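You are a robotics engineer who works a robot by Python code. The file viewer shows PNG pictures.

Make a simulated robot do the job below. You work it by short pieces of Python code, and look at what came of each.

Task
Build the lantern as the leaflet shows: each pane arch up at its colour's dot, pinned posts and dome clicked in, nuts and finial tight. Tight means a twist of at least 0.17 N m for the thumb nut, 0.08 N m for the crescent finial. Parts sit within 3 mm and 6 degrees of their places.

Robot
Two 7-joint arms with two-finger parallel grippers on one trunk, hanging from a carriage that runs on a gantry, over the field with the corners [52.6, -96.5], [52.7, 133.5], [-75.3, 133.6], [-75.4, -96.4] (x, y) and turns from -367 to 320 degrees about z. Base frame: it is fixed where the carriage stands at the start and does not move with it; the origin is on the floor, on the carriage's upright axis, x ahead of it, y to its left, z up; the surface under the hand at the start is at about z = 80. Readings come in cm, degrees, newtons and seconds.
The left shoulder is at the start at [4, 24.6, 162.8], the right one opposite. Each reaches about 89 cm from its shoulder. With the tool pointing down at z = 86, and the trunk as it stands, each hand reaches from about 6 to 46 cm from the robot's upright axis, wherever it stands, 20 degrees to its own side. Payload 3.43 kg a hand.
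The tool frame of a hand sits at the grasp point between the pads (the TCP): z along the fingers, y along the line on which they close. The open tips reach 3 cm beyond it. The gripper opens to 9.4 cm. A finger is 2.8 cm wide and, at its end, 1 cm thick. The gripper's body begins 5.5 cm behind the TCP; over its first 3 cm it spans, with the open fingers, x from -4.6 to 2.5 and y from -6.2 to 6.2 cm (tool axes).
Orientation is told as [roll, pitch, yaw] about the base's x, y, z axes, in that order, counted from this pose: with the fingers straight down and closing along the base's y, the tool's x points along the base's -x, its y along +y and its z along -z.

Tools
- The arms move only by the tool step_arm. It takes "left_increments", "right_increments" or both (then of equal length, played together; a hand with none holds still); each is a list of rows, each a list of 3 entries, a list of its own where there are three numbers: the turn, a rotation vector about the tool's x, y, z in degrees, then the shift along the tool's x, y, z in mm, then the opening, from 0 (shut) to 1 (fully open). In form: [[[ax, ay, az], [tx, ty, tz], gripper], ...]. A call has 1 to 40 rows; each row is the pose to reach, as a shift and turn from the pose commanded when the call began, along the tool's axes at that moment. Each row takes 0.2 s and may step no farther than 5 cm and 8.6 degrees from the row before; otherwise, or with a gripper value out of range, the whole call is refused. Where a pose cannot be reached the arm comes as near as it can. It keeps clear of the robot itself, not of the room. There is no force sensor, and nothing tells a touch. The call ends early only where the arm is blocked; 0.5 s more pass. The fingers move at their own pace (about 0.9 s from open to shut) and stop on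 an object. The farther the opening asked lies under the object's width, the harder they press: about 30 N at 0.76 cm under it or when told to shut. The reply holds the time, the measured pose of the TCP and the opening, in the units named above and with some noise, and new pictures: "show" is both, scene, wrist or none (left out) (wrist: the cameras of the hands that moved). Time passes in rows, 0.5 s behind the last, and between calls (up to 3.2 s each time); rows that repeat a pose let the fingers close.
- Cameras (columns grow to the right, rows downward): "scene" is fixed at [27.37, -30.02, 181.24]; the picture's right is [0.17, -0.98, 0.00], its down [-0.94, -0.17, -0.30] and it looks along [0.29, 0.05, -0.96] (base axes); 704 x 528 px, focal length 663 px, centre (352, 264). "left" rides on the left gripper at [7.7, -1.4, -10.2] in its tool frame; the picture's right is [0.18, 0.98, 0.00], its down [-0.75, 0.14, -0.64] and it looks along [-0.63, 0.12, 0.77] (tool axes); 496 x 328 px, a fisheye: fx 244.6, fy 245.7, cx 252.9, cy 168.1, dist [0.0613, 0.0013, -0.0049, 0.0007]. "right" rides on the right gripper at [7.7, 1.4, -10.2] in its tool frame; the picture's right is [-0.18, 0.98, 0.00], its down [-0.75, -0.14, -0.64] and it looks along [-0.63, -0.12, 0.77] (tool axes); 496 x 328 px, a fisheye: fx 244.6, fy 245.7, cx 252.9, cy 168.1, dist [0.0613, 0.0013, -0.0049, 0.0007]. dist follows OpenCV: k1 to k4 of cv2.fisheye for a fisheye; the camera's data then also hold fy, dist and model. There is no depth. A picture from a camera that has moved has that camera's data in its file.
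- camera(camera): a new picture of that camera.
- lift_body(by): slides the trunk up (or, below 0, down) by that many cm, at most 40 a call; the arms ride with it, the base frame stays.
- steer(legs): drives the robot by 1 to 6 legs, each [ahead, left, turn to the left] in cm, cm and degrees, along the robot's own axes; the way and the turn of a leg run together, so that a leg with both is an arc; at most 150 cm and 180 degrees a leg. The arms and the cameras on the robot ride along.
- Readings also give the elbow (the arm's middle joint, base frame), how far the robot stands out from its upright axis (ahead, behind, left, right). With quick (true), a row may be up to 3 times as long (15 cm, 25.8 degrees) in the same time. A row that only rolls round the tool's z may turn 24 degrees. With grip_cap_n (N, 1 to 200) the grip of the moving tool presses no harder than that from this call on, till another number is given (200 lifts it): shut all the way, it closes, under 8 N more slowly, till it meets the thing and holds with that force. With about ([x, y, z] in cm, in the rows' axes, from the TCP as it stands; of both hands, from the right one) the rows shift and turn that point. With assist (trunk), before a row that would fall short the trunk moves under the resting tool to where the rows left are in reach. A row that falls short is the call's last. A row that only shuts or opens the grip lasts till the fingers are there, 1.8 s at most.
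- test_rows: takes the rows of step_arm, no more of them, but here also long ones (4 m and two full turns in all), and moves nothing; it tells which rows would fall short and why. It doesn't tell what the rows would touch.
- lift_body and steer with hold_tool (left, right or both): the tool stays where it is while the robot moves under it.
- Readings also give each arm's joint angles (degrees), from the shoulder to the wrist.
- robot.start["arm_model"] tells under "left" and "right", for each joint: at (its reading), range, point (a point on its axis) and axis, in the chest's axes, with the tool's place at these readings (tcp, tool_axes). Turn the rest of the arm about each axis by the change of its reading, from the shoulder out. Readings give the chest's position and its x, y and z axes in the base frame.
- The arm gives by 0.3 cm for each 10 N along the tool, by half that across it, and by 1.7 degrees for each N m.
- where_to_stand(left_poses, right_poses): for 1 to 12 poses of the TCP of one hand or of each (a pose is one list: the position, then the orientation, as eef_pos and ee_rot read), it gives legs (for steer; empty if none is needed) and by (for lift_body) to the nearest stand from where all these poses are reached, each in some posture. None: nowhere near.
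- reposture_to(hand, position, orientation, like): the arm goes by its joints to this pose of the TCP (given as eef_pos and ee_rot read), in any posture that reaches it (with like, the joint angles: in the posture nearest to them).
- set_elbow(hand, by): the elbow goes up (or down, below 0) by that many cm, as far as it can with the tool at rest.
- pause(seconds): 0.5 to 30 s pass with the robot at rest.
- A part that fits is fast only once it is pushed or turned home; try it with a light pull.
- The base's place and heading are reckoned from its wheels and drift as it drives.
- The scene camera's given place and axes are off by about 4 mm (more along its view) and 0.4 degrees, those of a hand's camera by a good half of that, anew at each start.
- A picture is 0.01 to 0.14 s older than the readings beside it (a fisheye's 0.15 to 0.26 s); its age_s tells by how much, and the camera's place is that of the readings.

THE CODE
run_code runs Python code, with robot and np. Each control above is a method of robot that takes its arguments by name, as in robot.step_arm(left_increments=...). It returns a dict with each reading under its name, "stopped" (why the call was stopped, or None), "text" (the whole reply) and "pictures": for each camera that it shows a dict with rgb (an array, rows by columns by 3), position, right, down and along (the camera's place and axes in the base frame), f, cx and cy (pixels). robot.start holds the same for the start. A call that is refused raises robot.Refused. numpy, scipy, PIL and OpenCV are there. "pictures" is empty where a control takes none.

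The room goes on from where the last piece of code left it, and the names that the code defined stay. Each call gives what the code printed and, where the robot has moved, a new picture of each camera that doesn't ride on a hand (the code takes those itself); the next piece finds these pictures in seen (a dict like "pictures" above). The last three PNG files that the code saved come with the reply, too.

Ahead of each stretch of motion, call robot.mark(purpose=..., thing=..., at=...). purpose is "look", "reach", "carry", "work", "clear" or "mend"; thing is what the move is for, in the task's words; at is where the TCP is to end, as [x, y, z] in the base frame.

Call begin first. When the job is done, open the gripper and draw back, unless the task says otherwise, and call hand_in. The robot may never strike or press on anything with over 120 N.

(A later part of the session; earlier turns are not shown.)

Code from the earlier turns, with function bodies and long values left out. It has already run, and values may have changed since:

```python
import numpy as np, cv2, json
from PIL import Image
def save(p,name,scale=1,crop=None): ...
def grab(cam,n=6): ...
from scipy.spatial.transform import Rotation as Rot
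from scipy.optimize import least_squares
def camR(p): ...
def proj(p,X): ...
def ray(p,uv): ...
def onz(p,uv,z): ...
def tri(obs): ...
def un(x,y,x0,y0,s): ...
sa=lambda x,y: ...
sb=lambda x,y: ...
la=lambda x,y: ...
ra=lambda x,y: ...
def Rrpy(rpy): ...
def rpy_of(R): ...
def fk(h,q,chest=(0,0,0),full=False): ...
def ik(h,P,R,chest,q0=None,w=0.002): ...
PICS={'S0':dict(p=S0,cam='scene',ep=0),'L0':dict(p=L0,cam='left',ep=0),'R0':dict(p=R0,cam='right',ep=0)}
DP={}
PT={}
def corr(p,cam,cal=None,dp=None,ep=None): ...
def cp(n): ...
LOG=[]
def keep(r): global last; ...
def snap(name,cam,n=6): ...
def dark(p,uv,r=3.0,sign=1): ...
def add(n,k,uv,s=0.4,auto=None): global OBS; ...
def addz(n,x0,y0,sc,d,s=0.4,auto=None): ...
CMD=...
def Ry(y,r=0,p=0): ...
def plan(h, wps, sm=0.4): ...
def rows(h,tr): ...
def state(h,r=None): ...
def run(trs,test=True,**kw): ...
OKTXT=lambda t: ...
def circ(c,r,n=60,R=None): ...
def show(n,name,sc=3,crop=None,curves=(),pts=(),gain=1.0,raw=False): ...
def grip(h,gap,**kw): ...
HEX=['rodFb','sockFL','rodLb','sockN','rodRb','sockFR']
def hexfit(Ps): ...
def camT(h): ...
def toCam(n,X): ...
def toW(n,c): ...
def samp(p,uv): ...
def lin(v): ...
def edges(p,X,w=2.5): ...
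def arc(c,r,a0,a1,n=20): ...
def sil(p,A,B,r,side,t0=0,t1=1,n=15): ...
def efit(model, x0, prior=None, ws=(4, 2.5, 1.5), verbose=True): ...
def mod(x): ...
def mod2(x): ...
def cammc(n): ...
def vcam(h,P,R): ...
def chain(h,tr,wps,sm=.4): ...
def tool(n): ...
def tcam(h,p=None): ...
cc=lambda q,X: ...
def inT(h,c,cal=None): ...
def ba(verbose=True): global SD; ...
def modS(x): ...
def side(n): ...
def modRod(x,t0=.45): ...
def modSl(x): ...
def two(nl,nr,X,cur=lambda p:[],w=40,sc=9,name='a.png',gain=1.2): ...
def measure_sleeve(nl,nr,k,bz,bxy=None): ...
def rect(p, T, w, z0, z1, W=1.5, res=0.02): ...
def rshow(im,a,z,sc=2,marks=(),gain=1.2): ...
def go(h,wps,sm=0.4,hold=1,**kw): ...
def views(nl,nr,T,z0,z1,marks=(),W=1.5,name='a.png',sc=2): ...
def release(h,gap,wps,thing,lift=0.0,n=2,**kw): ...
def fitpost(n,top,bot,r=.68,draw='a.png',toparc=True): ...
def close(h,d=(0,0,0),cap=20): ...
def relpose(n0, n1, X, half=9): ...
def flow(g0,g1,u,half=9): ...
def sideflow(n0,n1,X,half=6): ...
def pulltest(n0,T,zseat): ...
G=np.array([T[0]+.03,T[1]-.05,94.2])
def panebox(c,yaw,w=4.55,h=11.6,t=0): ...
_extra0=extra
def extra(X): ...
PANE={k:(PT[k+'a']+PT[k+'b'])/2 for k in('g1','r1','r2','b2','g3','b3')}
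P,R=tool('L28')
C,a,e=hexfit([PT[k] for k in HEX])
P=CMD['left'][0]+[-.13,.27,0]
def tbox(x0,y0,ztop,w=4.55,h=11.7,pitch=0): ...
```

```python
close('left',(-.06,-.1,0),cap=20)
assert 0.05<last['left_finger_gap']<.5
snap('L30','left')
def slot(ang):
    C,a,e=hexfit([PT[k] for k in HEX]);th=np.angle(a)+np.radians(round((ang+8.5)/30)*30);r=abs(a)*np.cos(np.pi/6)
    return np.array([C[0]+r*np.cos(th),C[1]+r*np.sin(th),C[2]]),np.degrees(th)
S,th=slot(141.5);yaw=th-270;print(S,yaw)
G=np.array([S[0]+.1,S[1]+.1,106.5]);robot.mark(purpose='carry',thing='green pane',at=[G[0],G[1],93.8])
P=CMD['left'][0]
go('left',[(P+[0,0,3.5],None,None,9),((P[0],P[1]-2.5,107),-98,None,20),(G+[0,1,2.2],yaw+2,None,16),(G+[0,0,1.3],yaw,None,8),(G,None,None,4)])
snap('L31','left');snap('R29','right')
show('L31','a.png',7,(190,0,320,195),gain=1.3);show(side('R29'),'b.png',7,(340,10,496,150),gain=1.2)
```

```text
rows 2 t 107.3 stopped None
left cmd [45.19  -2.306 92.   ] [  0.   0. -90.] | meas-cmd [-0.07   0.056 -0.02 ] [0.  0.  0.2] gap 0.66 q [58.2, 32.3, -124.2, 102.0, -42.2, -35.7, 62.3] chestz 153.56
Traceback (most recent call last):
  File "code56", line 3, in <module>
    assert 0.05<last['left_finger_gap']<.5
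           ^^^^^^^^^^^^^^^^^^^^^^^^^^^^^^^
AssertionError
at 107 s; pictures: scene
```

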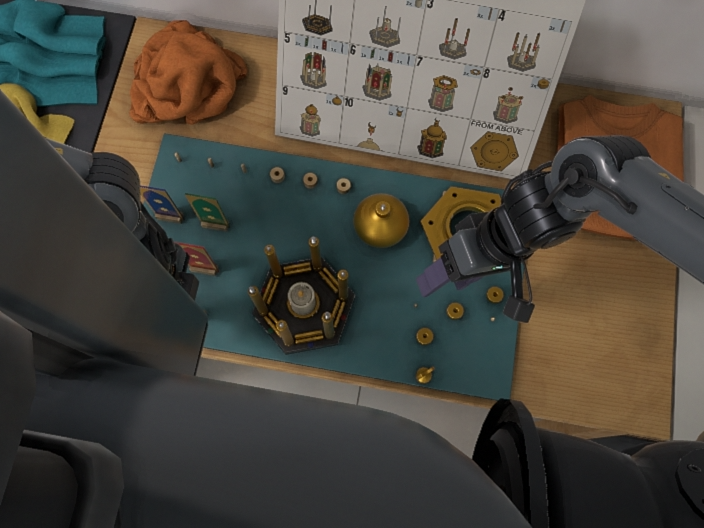

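```python
snap('L30','left');a=show('L30',None,6,(190,20,320,215),gain=1.3)
r=keep(robot.pause(seconds=.5));LOG[-1]['cmd']={h:list(CMD[h]) for h in CMD};state('left')
snap('L30b','left');b=show('L30b',None,6,(190,20,320,215),gain=1.3);Image.fromarray(np.hstack([a,b])).save('a.png')
```

```text
left cmd [45.19  -2.306 92.   ] [  0.   0. -90.] | meas-cmd [-0.05   0.056 -0.02 ] [0.  0.  0.2] gap 0.66 q [58.2, 32.3, -124.2, 102.0, -42.2, -35.7, 62.3] chestz 153.56
at 108 s; pictures: scene, a.png
```

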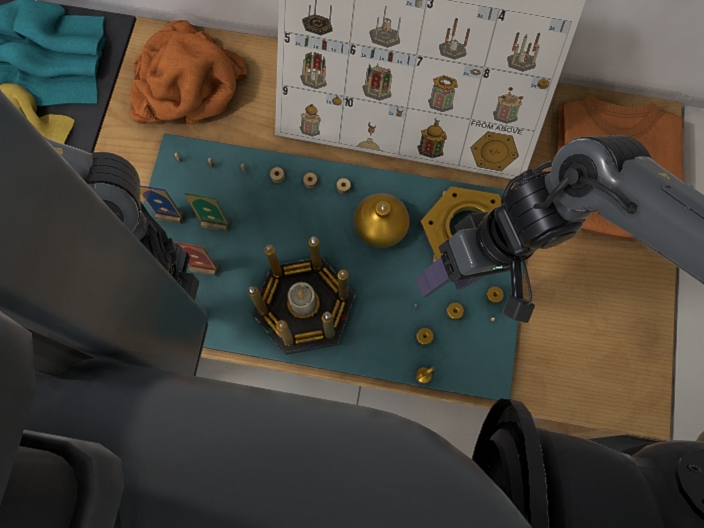

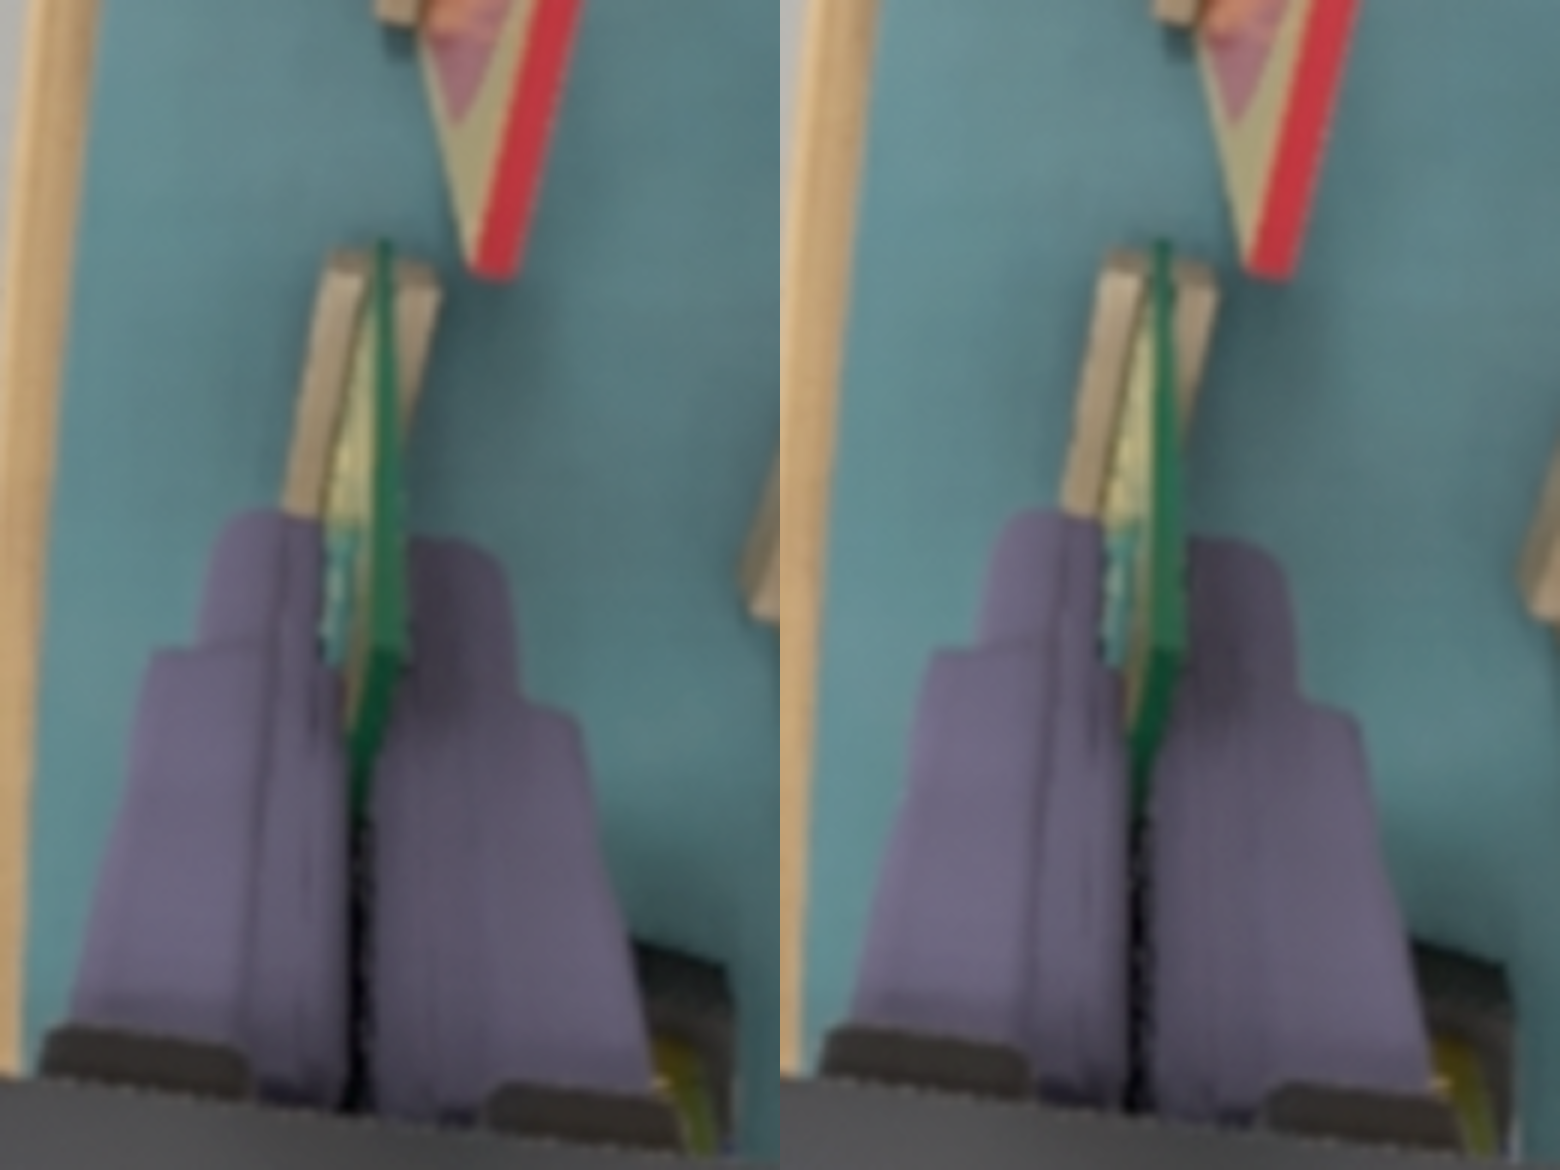

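```python
def slot(ang):
    C,a,e=hexfit([PT[k] for k in HEX]);th=np.angle(a)+np.radians(round((ang+8.5)/30)*30);r=abs(a)*np.cos(np.pi/6)
    return np.array([C[0]+r*np.cos(th),C[1]+r*np.sin(th),C[2]]),np.degrees(th)
S,th=slot(141.5);yaw=th-270;print(S,yaw)
G=np.array([S[0]+.1,S[1]+.1,106.7]);robot.mark(purpose='carry',thing='green pane',at=[G[0],G[1],93.8])
P=CMD['left'][0]
go('left',[(P+[0,0,3.5],None,None,9),((P[0],P[1]-2.5,108),-98,None,20),(G+[0,1,2.2],yaw+2,None,16),(G+[0,0,1.3],yaw,None,8),(G,None,None,4)])
snap('L31','left');snap('R29','right')
show('L31','a.png',7,(160,0,350,195),gain=1.3);show(side('R29'),'b.png',7,(340,10,496,150),gain=1.2)
```

```text
[ 45.418 -15.62   83.464] -128.526097118961
rows 15 t 111.4 stopped None
left cmd [ 45.518 -15.52  106.7  ] [   0.       0.    -128.526] | meas-cmd [0.002 0.05  0.01 ] [ 0.141  0.016 -0.274] gap 0.66 q [76.1, 10.6, -118.6, 116.1, -67.4, -25.8, 65.0] chestz 153.57
a.png crop [160, 0] scale 7
b.png crop [340, 10] scale 7
at 111 s; pictures: scene, a.png, b.png
```

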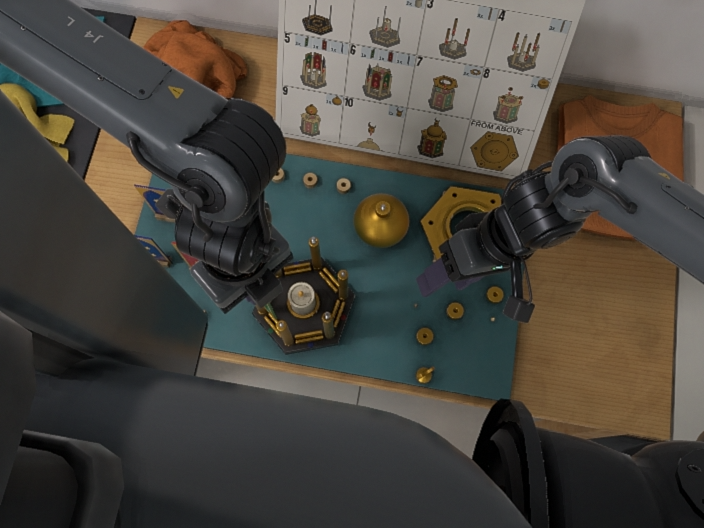

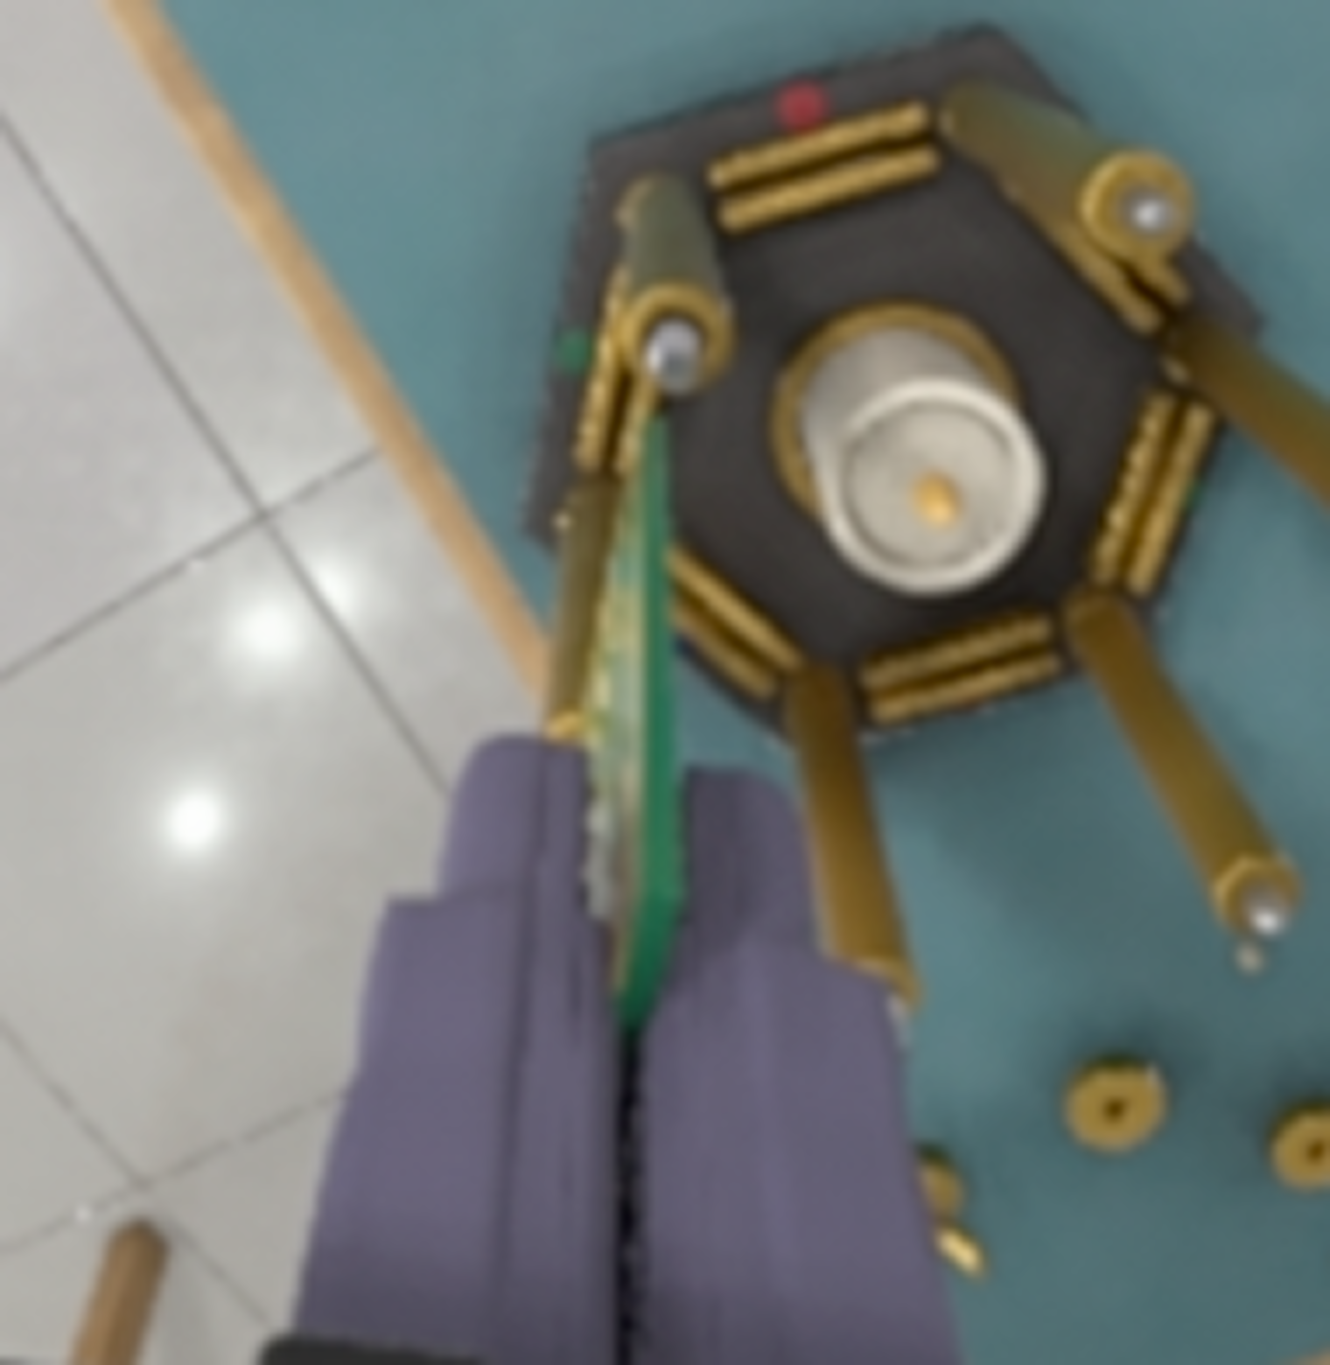

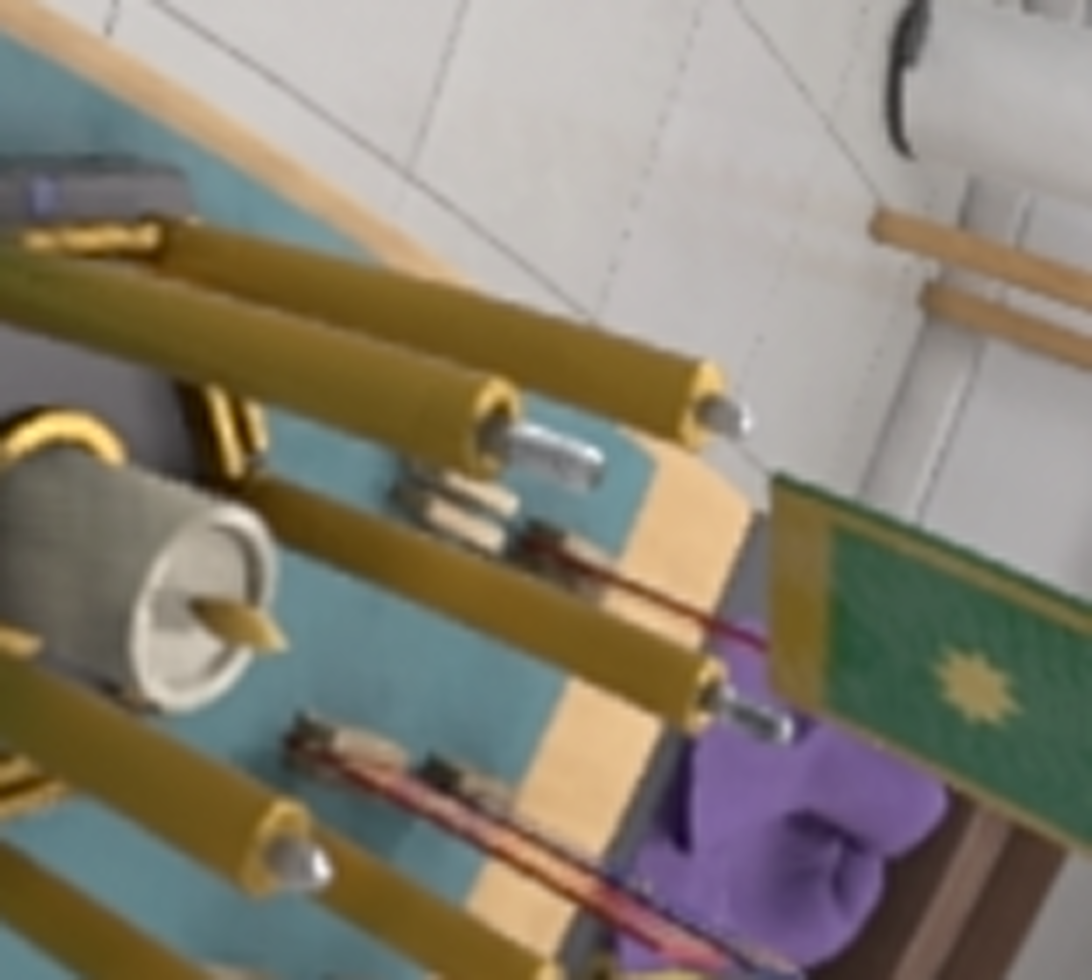

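```python
ZS=94.3
def KP(k):
    m={'tL':'rodLb','tR':'rodRb','tF':'rodFb','tN':'sockN','tFL':'sockFL','tFR':'sockFR'}
    if k in m: return np.array([*PT[m[k]][:2],ZS])
    return PT[k]
def loc(n,x0,y0,sc,d,base=None,sp=.12,sr=.1):
    P=PICS[n];X=np.array([KP(k) for k in d]);U=np.array([un(v[0],v[1],x0,y0,sc) for v in d.values()])
    b=corr(P['p'],P['cam']) if base is None else base
    s=least_squares(lambda e:np.r_[(proj(corr(b,'left',np.zeros(6),e),X)-U).ravel()/.35,e[:3]/sp,e[3:]/sr],np.zeros(6),loss='soft_l1')
    print(n,'dp',s.x,'res',dict(zip(d,np.round(s.fun[:-6].reshape(-1,2)*.35,1).tolist())))
    q=corr(b,'left',np.zeros(6),s.x)
    if base is None: DP[n]=s.x
    return q
def onplane(p,uv,S,nrm,off=0):
    d=ray(p,uv);return p['position']+d*((S-p['position'])@nrm+off)/(d@nrm)
pl=loc('L31',160,0,7,dict(tL=(672,338),rodLt=(675,368),tFL=(1137,207),tFR=(1256,890),dotRL=(802,103),dotG=(573,351),nutC=(1115,1107),crumb2=(1250,958)))
pr=loc('R29',340,10,7,dict(tN=(702,405),tR=(492,427),tL=(704,695),tFR=(275,845),rodLt=(788,730),rodRt=(598,468),dotB=(42,197)),base=side('R29'))
Rt=Ry(yaw);ex,ey=Rt[:,0],Rt[:,1]
for zb in(95.3,95.45,95.6):
    X=onz(pl,un(657,418,160,0,7),zb)-S;print('left: near corner z',zb,'along',X@ex,'normal',X@ey)
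for off in(0,-.1):
    for uv in((775,476),(772,692)):
        X=onplane(pr,un(*uv,340,10,7),S,ey,off+.13);print('side off',off,'along',(X-S)@ex,'z',X[2])
```

```text
L31 dp [-0.201  0.007 -0.219  0.012  0.013  0.485] res {'tL': [-0.2, 0.2], 'rodLt': [-0.0, 0.4], 'tFL': [-0.5, -0.8], 'tFR': [0.8, -0.2], 'dotRL': [-0.0, 0.2], 'dotG': [0.7, 0.1], 'nutC': [-0.2, -0.1], 'crumb2': [0.1, -0.1]}
R29 dp [ 0.128  0.078 -0.008 -0.008  0.007  0.155] res {'tN': [-0.1, -0.4], 'tR': [-0.5, 0.8], 'tL': [0.4, -1.0], 'tFR': [0.2, 0.3], 'rodLt': [-0.1, -0.3], 'rodRt': [-0.0, 0.8], 'dotB': [0.3, -0.3]}
left: near corner z 95.3 along 2.28374221909713 normal -0.030309521301497805
left: near corner z 95.45 along 2.322547479485654 normal -0.03966821343741378
left: near corner z 95.6 along 2.3613527398741754 normal -0.04902690557332777
side off 0 along -2.3246285955026673 z 95.67163337501688
side off 0 along 2.2946383697932182 z 95.70580851466254
side off -0.1 along -2.23154274371106 z 95.61730952071552
side off -0.1 along 2.410230791798432 z 95.65165117275065
at 111 s; pictures: none, as the robot has not moved
```

```python
P=CMD['left'][0]-.07*ex+.05*ey
go('left',[((P[0],P[1],106.2),None,None,2),((P[0],P[1],104.5),None,None,4),((P[0],P[1],95.1),None,None,9)])
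snap('L32','left');snap('R30','right')
show('L32','a.png',7,(160,0,350,195),gain=1.3)
def prect(n,S,ex,z0,z1,base=None,off=0,sc=1,W=4.2):
    p=side(n) if base is None else dict(base,rgb=PICS[n]['p']['rgb'])
    ey=np.cross([0,0,-1],ex);sg=np.sign(np.cross(S-p['position'],ex)[2])
    im,a,z,w=rect(p,S+ey*off,ex*sg,z0,z1,W);return rshow(im,a,z,sc,[2.275,-2.275,3.1,-3.1])
Image.fromarray(np.hstack([prect('R29',S,ex,90,108,pr,.08),prect('R30',S,ex,81,99,pr,.08)])).save('b.png')
print([PT[k][2] for k in('dotG','dotB','dotRL','dotRR')])
```

```text
rows 12 t 113.7 stopped stopped in row 10 (left hand): the arm was blocked; the commanded pose is now the measured one
left cmd [ 45.514 -15.606  95.1  ] [   0.       0.    -128.526] | meas-cmd [0.356 0.036 5.25 ] [ 0.109  0.297 -0.074] gap 0.67 q [69.6, 9.8, -122.5, 106.1, -60.1, -28.6, 55.5] chestz 153.36
a.png crop [160, 0] scale 7
[np.float64(82.40942973618448), np.float64(82.49576140771171), np.float64(82.3385529649838), np.float64(82.57506585139454)]
at 114 s; pictures: scene, a.png, b.png
```

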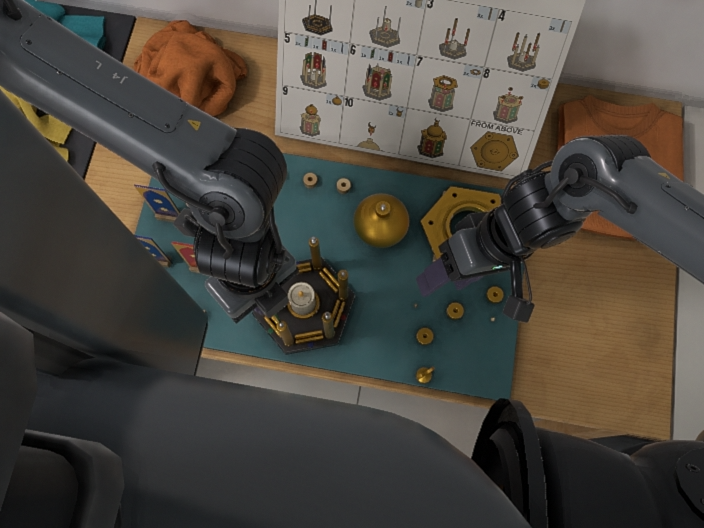

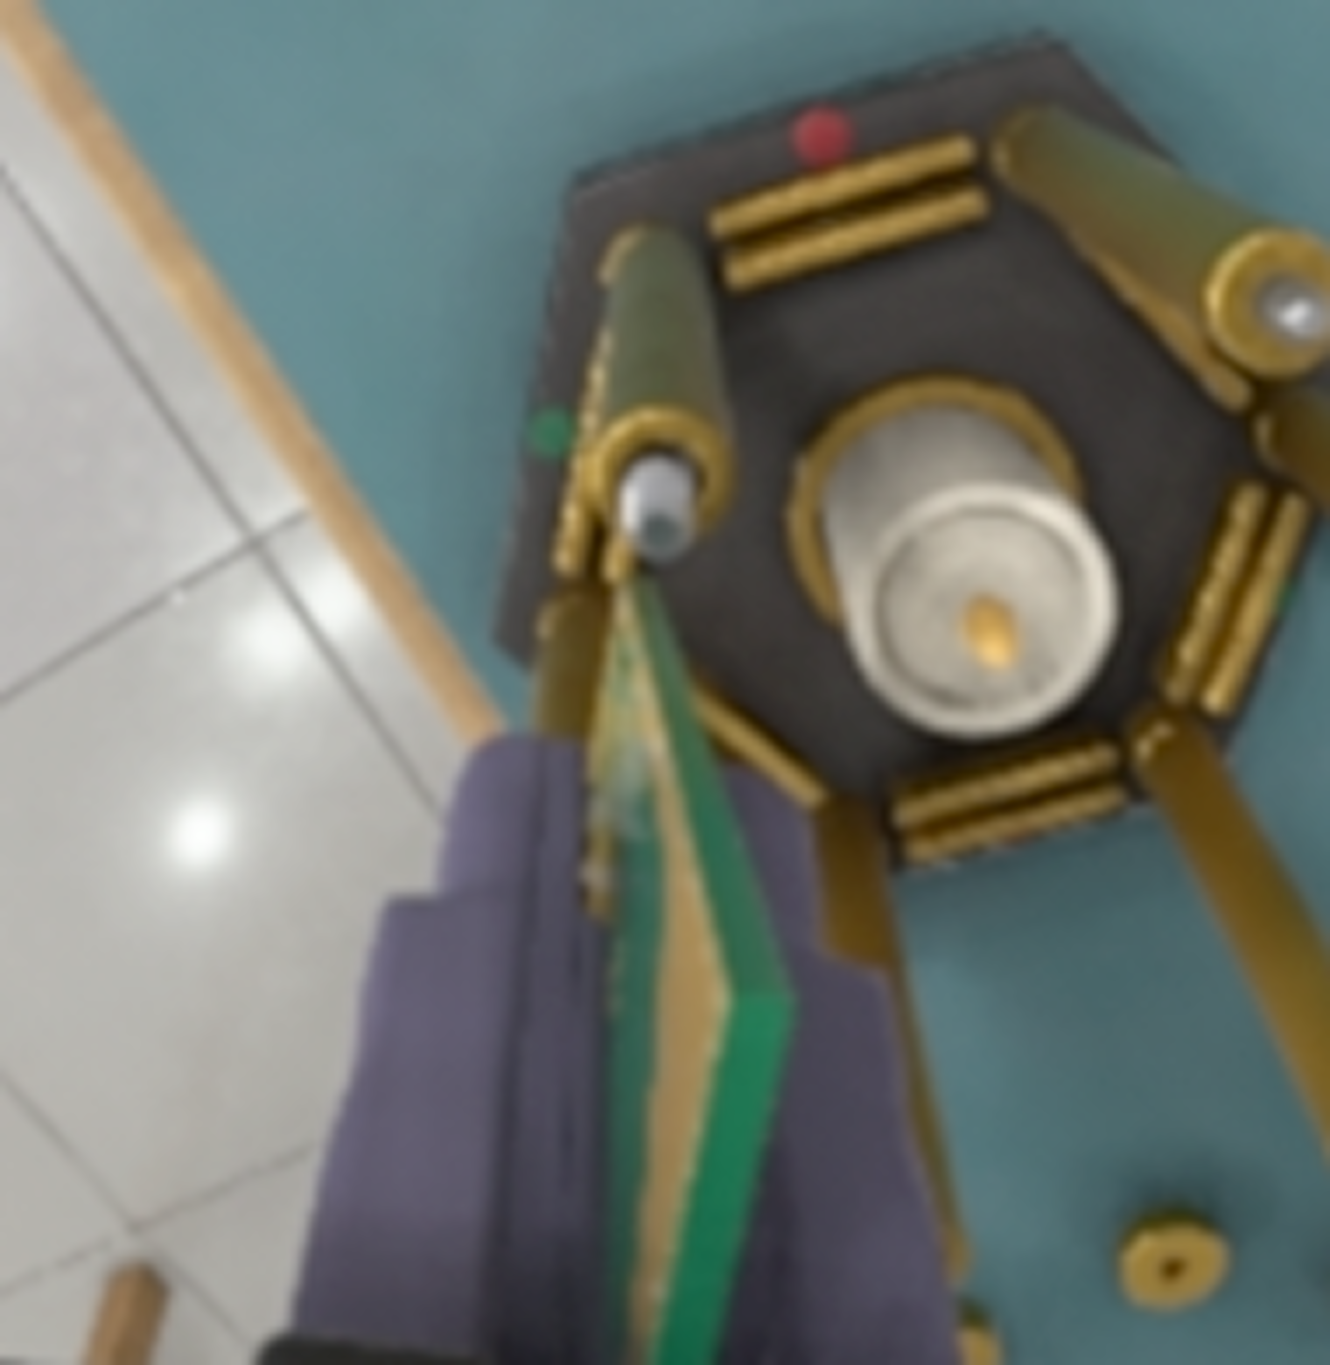

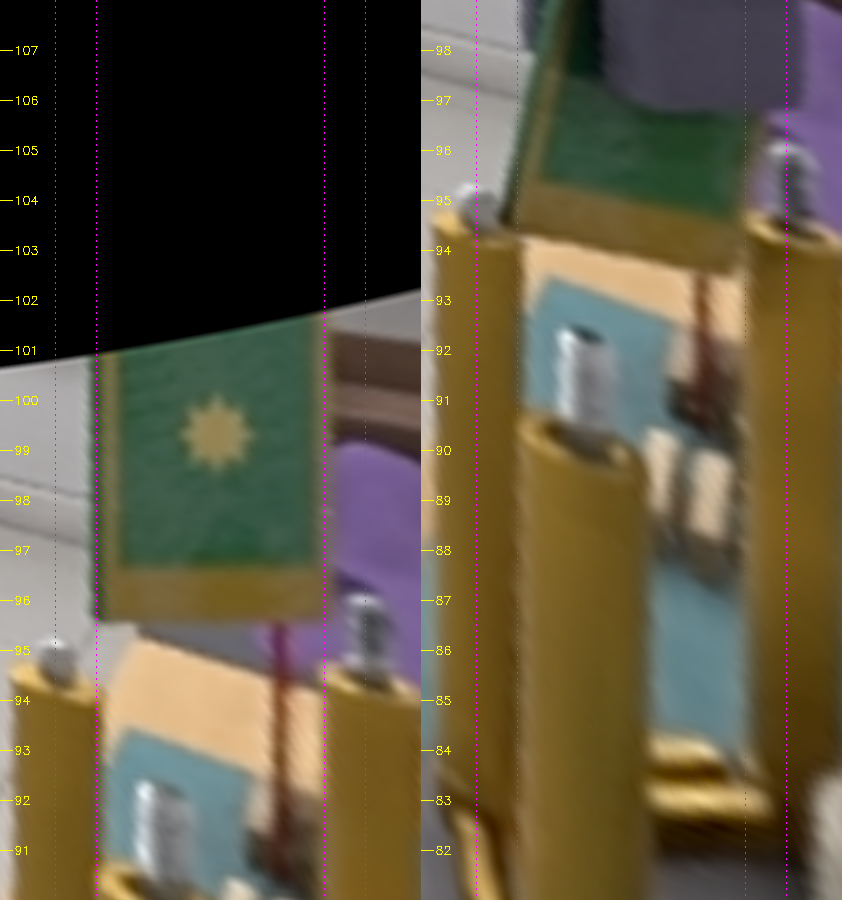

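```python
print(last['text'])
def resync(h):
    CMD[h]=[np.array(last[h+'_eef_pos'],float),Rrpy(last[h+'_ee_rot']),CMD[h][2]]
resync('left')
Pt,Rt_=tool('L32');print(Pt,rpy_of(Rt_))
CMD['left'][0]=(CMD['left'][0]+Pt)/2
P=CMD['left'][0].copy();robot.mark(purpose='mend',thing='green pane',at=[P[0],P[1],P[2]+3.6])
go('left',[(P+[0,0,3.6],None,None,5)])
snap('L33','left');snap('R31','right');snap('S31','scene')
show('L33','a.png',5,(160,0,390,230),gain=1.3);show(side('R31'),'b.png',7,(300,10,496,190),gain=1.2)
a=show('S8',None,5,(240,230,370,370));b=show('S31',None,5,(240,230,370,370));Image.fromarray(np.hstack([a,b])).save('c.png')
```

```text
time_s: 113.7
left_eef_pos: [45.87, -15.57, 100.35]
left_ee_rot: [-0.3, -0.1, -128.6]
left_finger_gap: 0.67
left_joint angles: [69.6, 9.8, -122.5, 106.1, -60.1, -28.6, 55.5]
left_elbow: [55.36, 8.28, 140.31]
right_eef_pos: [53.63, -38.89, 96.78]
right_ee_rot: [24.9, 0.0, 27.8]
right_finger_gap: 4.8
right_joint angles: [38.9, 47.0, -78.1, 91.0, -58.6, -7.6, 93.2]
right_elbow: [41.13, -66.72, 134.06]
left joints allow a turn about the tool's z of: [240.0, -130.0]
trunk travel left (down, up): [-68.8, 9.3]
robot x, y, heading: [20.25, -19.56, 0.2]
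stands out: [44.9, 9.4, 34.9, 54.9]
chest position: [20.49, -19.59, 153.36]
chest axes: [[1.0, 0.0028, 0.0003], [-0.0028, 1.0, 0.0004], [-0.0003, -0.0004, 1.0]]
stopped in row 10 (left hand): the arm was blocked; the commanded pose is now the measured one
[ 45.664 -15.712 100.405] [  -0.41    -0.114 -128.788]
rows 7 t 115.5 stopped None
left cmd [ 45.767 -15.641 103.978] [  -0.3   -0.1 -128.6] | meas-cmd [-0.127  0.041 -0.008] [-0.141 -0.016  0.   ] gap 0.67 q [72.7, 10.7, -119.7, 111.7, -64.7, -27.3, 60.4] chestz 153.41
a.png crop [160, 0] scale 5
b.png crop [300, 10] scale 7
at 116 s; pictures: scene, a.png, b.png, c.png
```

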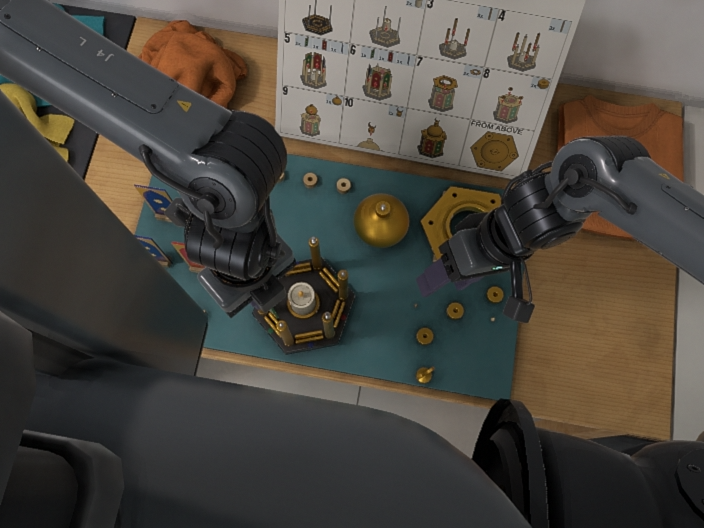

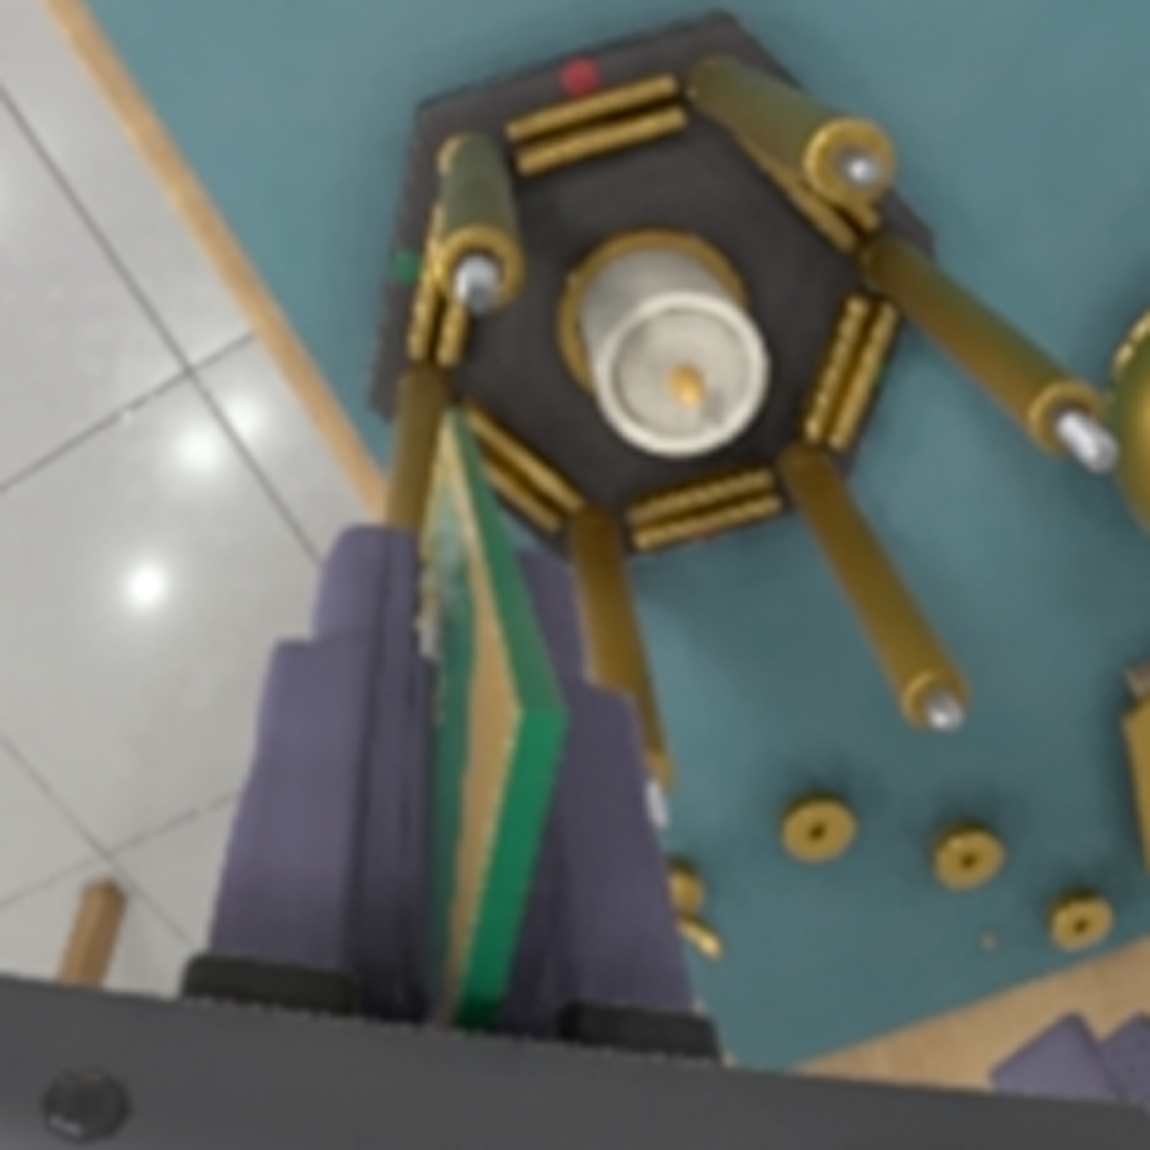

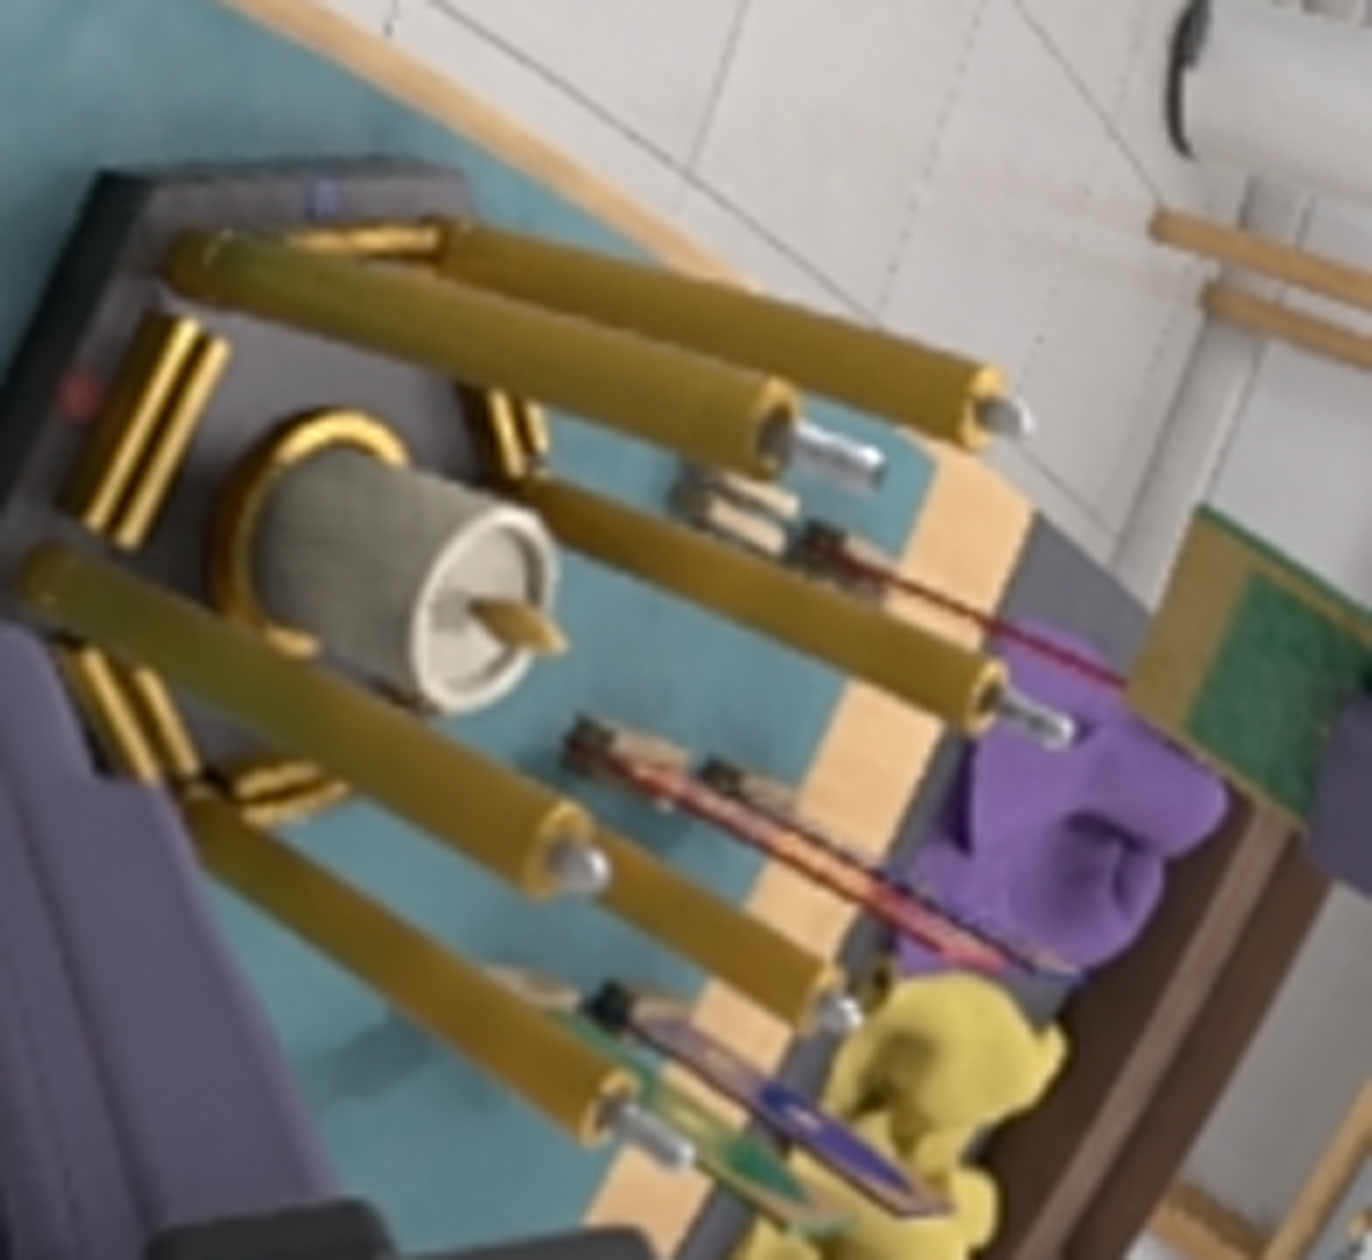

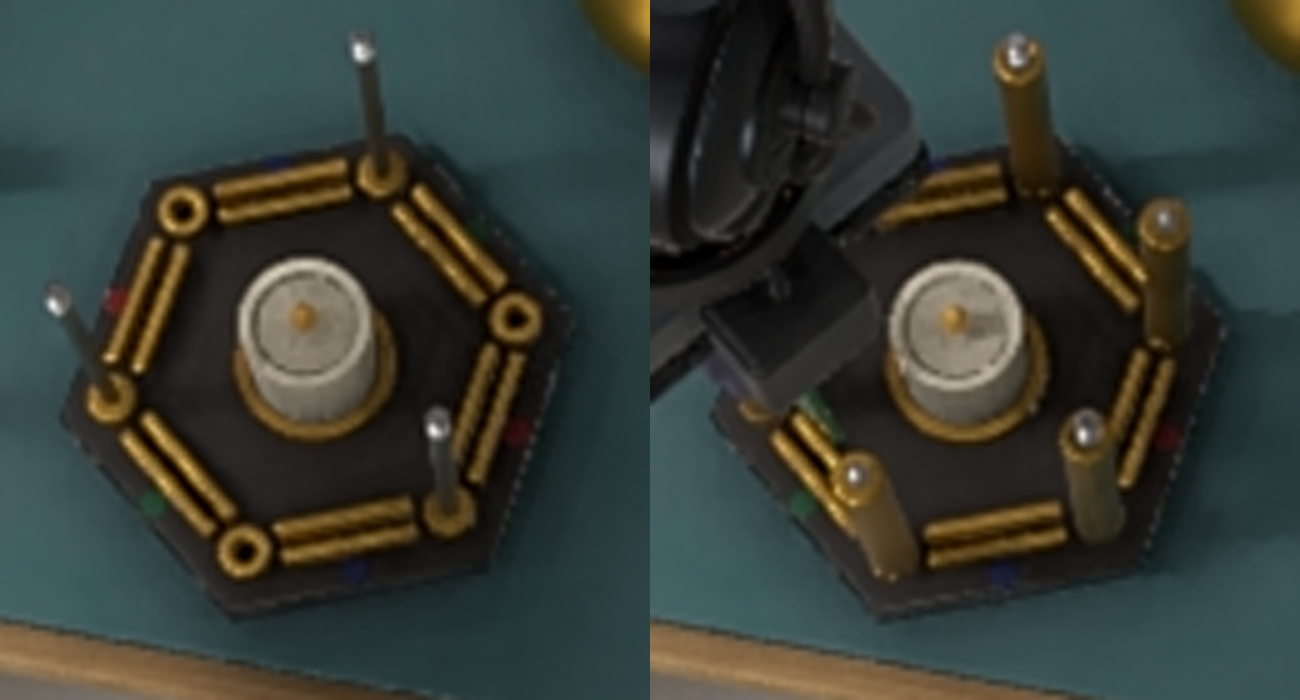

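```python
pl=loc('L33',160,0,5,dict(tL=(478,266),rodLt=(478,295),tFL=(849,162),tFR=(935,698),tF=(1066,418),dotRL=(579,76),dotG=(406,267)))
pr=loc('R31',300,10,7,dict(tN=(982,406),tR=(772,427),tL=(984,695),tFR=(555,845),rodLt=(1068,730),rodRt=(878,468),dotB=(322,197),tF=(604,1104)),base=side('R31'))
Pt,Rt_=tool('L33');print(Pt,rpy_of(Rt_))
def corners(x0,y0,zt,pitch,w,h): return np.array([[w/2,0,0],[-w/2,0,0],[w/2,0,h],[-w/2,0,h]])@Rot.from_euler('y',pitch,degrees=True).as_matrix().T+[x0,y0,zt]
def f(x):
    K=corners(*x)@Rt_.T+Pt
    return np.r_[(proj(pl,K[[0,2]])-[un(541,710,160,0,5),un(455,410,160,0,5)]).ravel()/.5,(proj(pr,K[[2,3]])-[un(1126,700,300,10,7),un(1201,508,300,10,7)]).ravel()/.5,x[1]/.05,(x[4]-4.57)/.05,(x[5]-11.75)/.15]
s=least_squares(f,[1.5,0,-5,-11,4.55,11.75]);xp=s.x;print(xp,s.fun);print(corners(*xp))
# the same for the first grip
Pt1,Rt1=tool('L31');pl1=cp('L31');pr1=dict(pr,rgb=PICS['R29']['p']['rgb'])
def f1(x):
    K=corners(*x)@Rt1.T+Pt1
    return np.r_[(proj(pl1,K[[0,2]])-[un(662,895,160,0,7),un(657,418,160,0,7)]).ravel()/.5,(proj(pr1,K[[2,3]])-[un(772,692,340,10,7),un(775,474,340,10,7)]).ravel()/.5,x[1]/.05,(x[4]-4.57)/.05,(x[5]-11.75)/.15]
s1=least_squares(f1,[0,0,-.6,0,4.55,11.75]);print(s1.x,s1.fun);print((corners(*s1.x)@Rt1.T+Pt1-S)@Rt)
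a=show('L29',None,8,(225,50,275,120),gain=1.4);b=show('L28',None,8,(225,30,275,100),gain=1.4);Image.fromarray(np.hstack([a,b])).save('a.png')
```

```text
L33 dp [-0.111 -0.111 -0.238 -0.015 -0.024  0.327] res {'tL': [-0.4, 0.7], 'rodLt': [0.0, 0.5], 'tFL': [-0.1, -0.4], 'tFR': [0.4, -0.2], 'tF': [-0.3, -0.3], 'dotRL': [0.4, 0.0], 'dotG': [0.4, -0.1]}
R31 dp [ 0.138  0.15  -0.047 -0.008  0.001  0.234] res {'tN': [-0.1, -0.4], 'tR': [-0.6, 0.9], 'tL': [0.4, -0.8], 'tFR': [-0.0, 0.6], 'rodLt': [-0.1, -0.0], 'rodRt': [-0.0, 0.9], 'dotB': [0.1, -0.3], 'tF': [0.8, -0.6]}
[ 45.444 -15.692 103.801] [  -0.298   -0.121 -128.236]
[  1.968  -0.053  -5.183 -12.099   4.553  11.665] [ 0.366  0.039  0.719 -0.507  0.912 -0.878 -0.088 -0.533 -1.051 -0.34  -0.564]
[[ 4.194 -0.053 -4.706]
 [-0.258 -0.053 -5.66 ]
 [ 1.749 -0.053  6.701]
 [-2.703 -0.053  5.746]]
[-0.05   0.01  -0.663  0.439  4.574 11.593] [ 1.137  0.277 -1.39  -1.033  0.51  -1.442  0.087  0.109  0.191  0.081 -1.044]
[[  2.272  -0.109 -23.73 ]
 [ -2.301  -0.082 -23.681]
 [  2.396  -0.117 -12.137]
 [ -2.178  -0.09  -12.088]]
at 116 s; pictures: a.png
```

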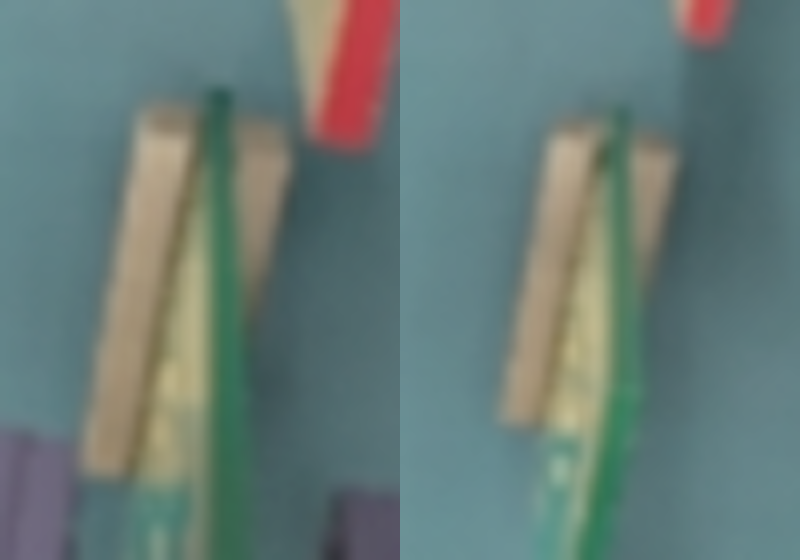

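```python
Rh=Ry(-90)@Rot.from_euler('y',12.1,degrees=True).as_matrix()
top=PANE['g1'].copy();Gh=top-Rh@np.array([xp[0],0,xp[2]])+[.05,.1,0];print(Gh)
robot.mark(purpose='mend',thing='green pane',at=Gh.tolist())
P=CMD['left'][0].copy()
Rm=Ry(-96)@Rot.from_euler('y',8,degrees=True).as_matrix()
go('left',[(P+[0,1,1],None,None,10),((Gh[0],Gh[1]-2.5,104.5),Rm,None,14),(Gh+[0,0,12],Rh,None,14),(Gh+[0,0,3.2],None,None,12),(Gh+[0,0,2.2],None,None,4)])
snap('L34','left');snap('R32','right')
Pt,Rt_=tool('L34');K=corners(*xp)@Rt_.T+Pt;print(K)
show('L34','a.png',7,(190,0,340,200),[panebox(PANE['g1'],-90,h=11.65)],gain=1.3);show(side('R32'),'b.png',7,(330,30,496,190),gain=1.2)
```

```text
[45.241 -3.154 87.107]
rows 15 t 118.8 stopped None
left cmd [45.241 -3.154 89.307] [  0.   12.1 -90. ] | meas-cmd [ 0.009 -0.116 -0.137] [-0.399  0.197 -0.359] gap 0.66 q [55.8, 18.7, -125.8, 90.3, -55.5, -35.9, 75.0] chestz 153.55
[[45.258 -0.257 94.477]
 [45.236 -4.81  94.518]
 [45.204 -0.361 82.812]
 [45.182 -4.914 82.853]]
a.png crop [190, 0] scale 7
b.png crop [330, 30] scale 7
at 119 s; pictures: scene, a.png, b.png
```

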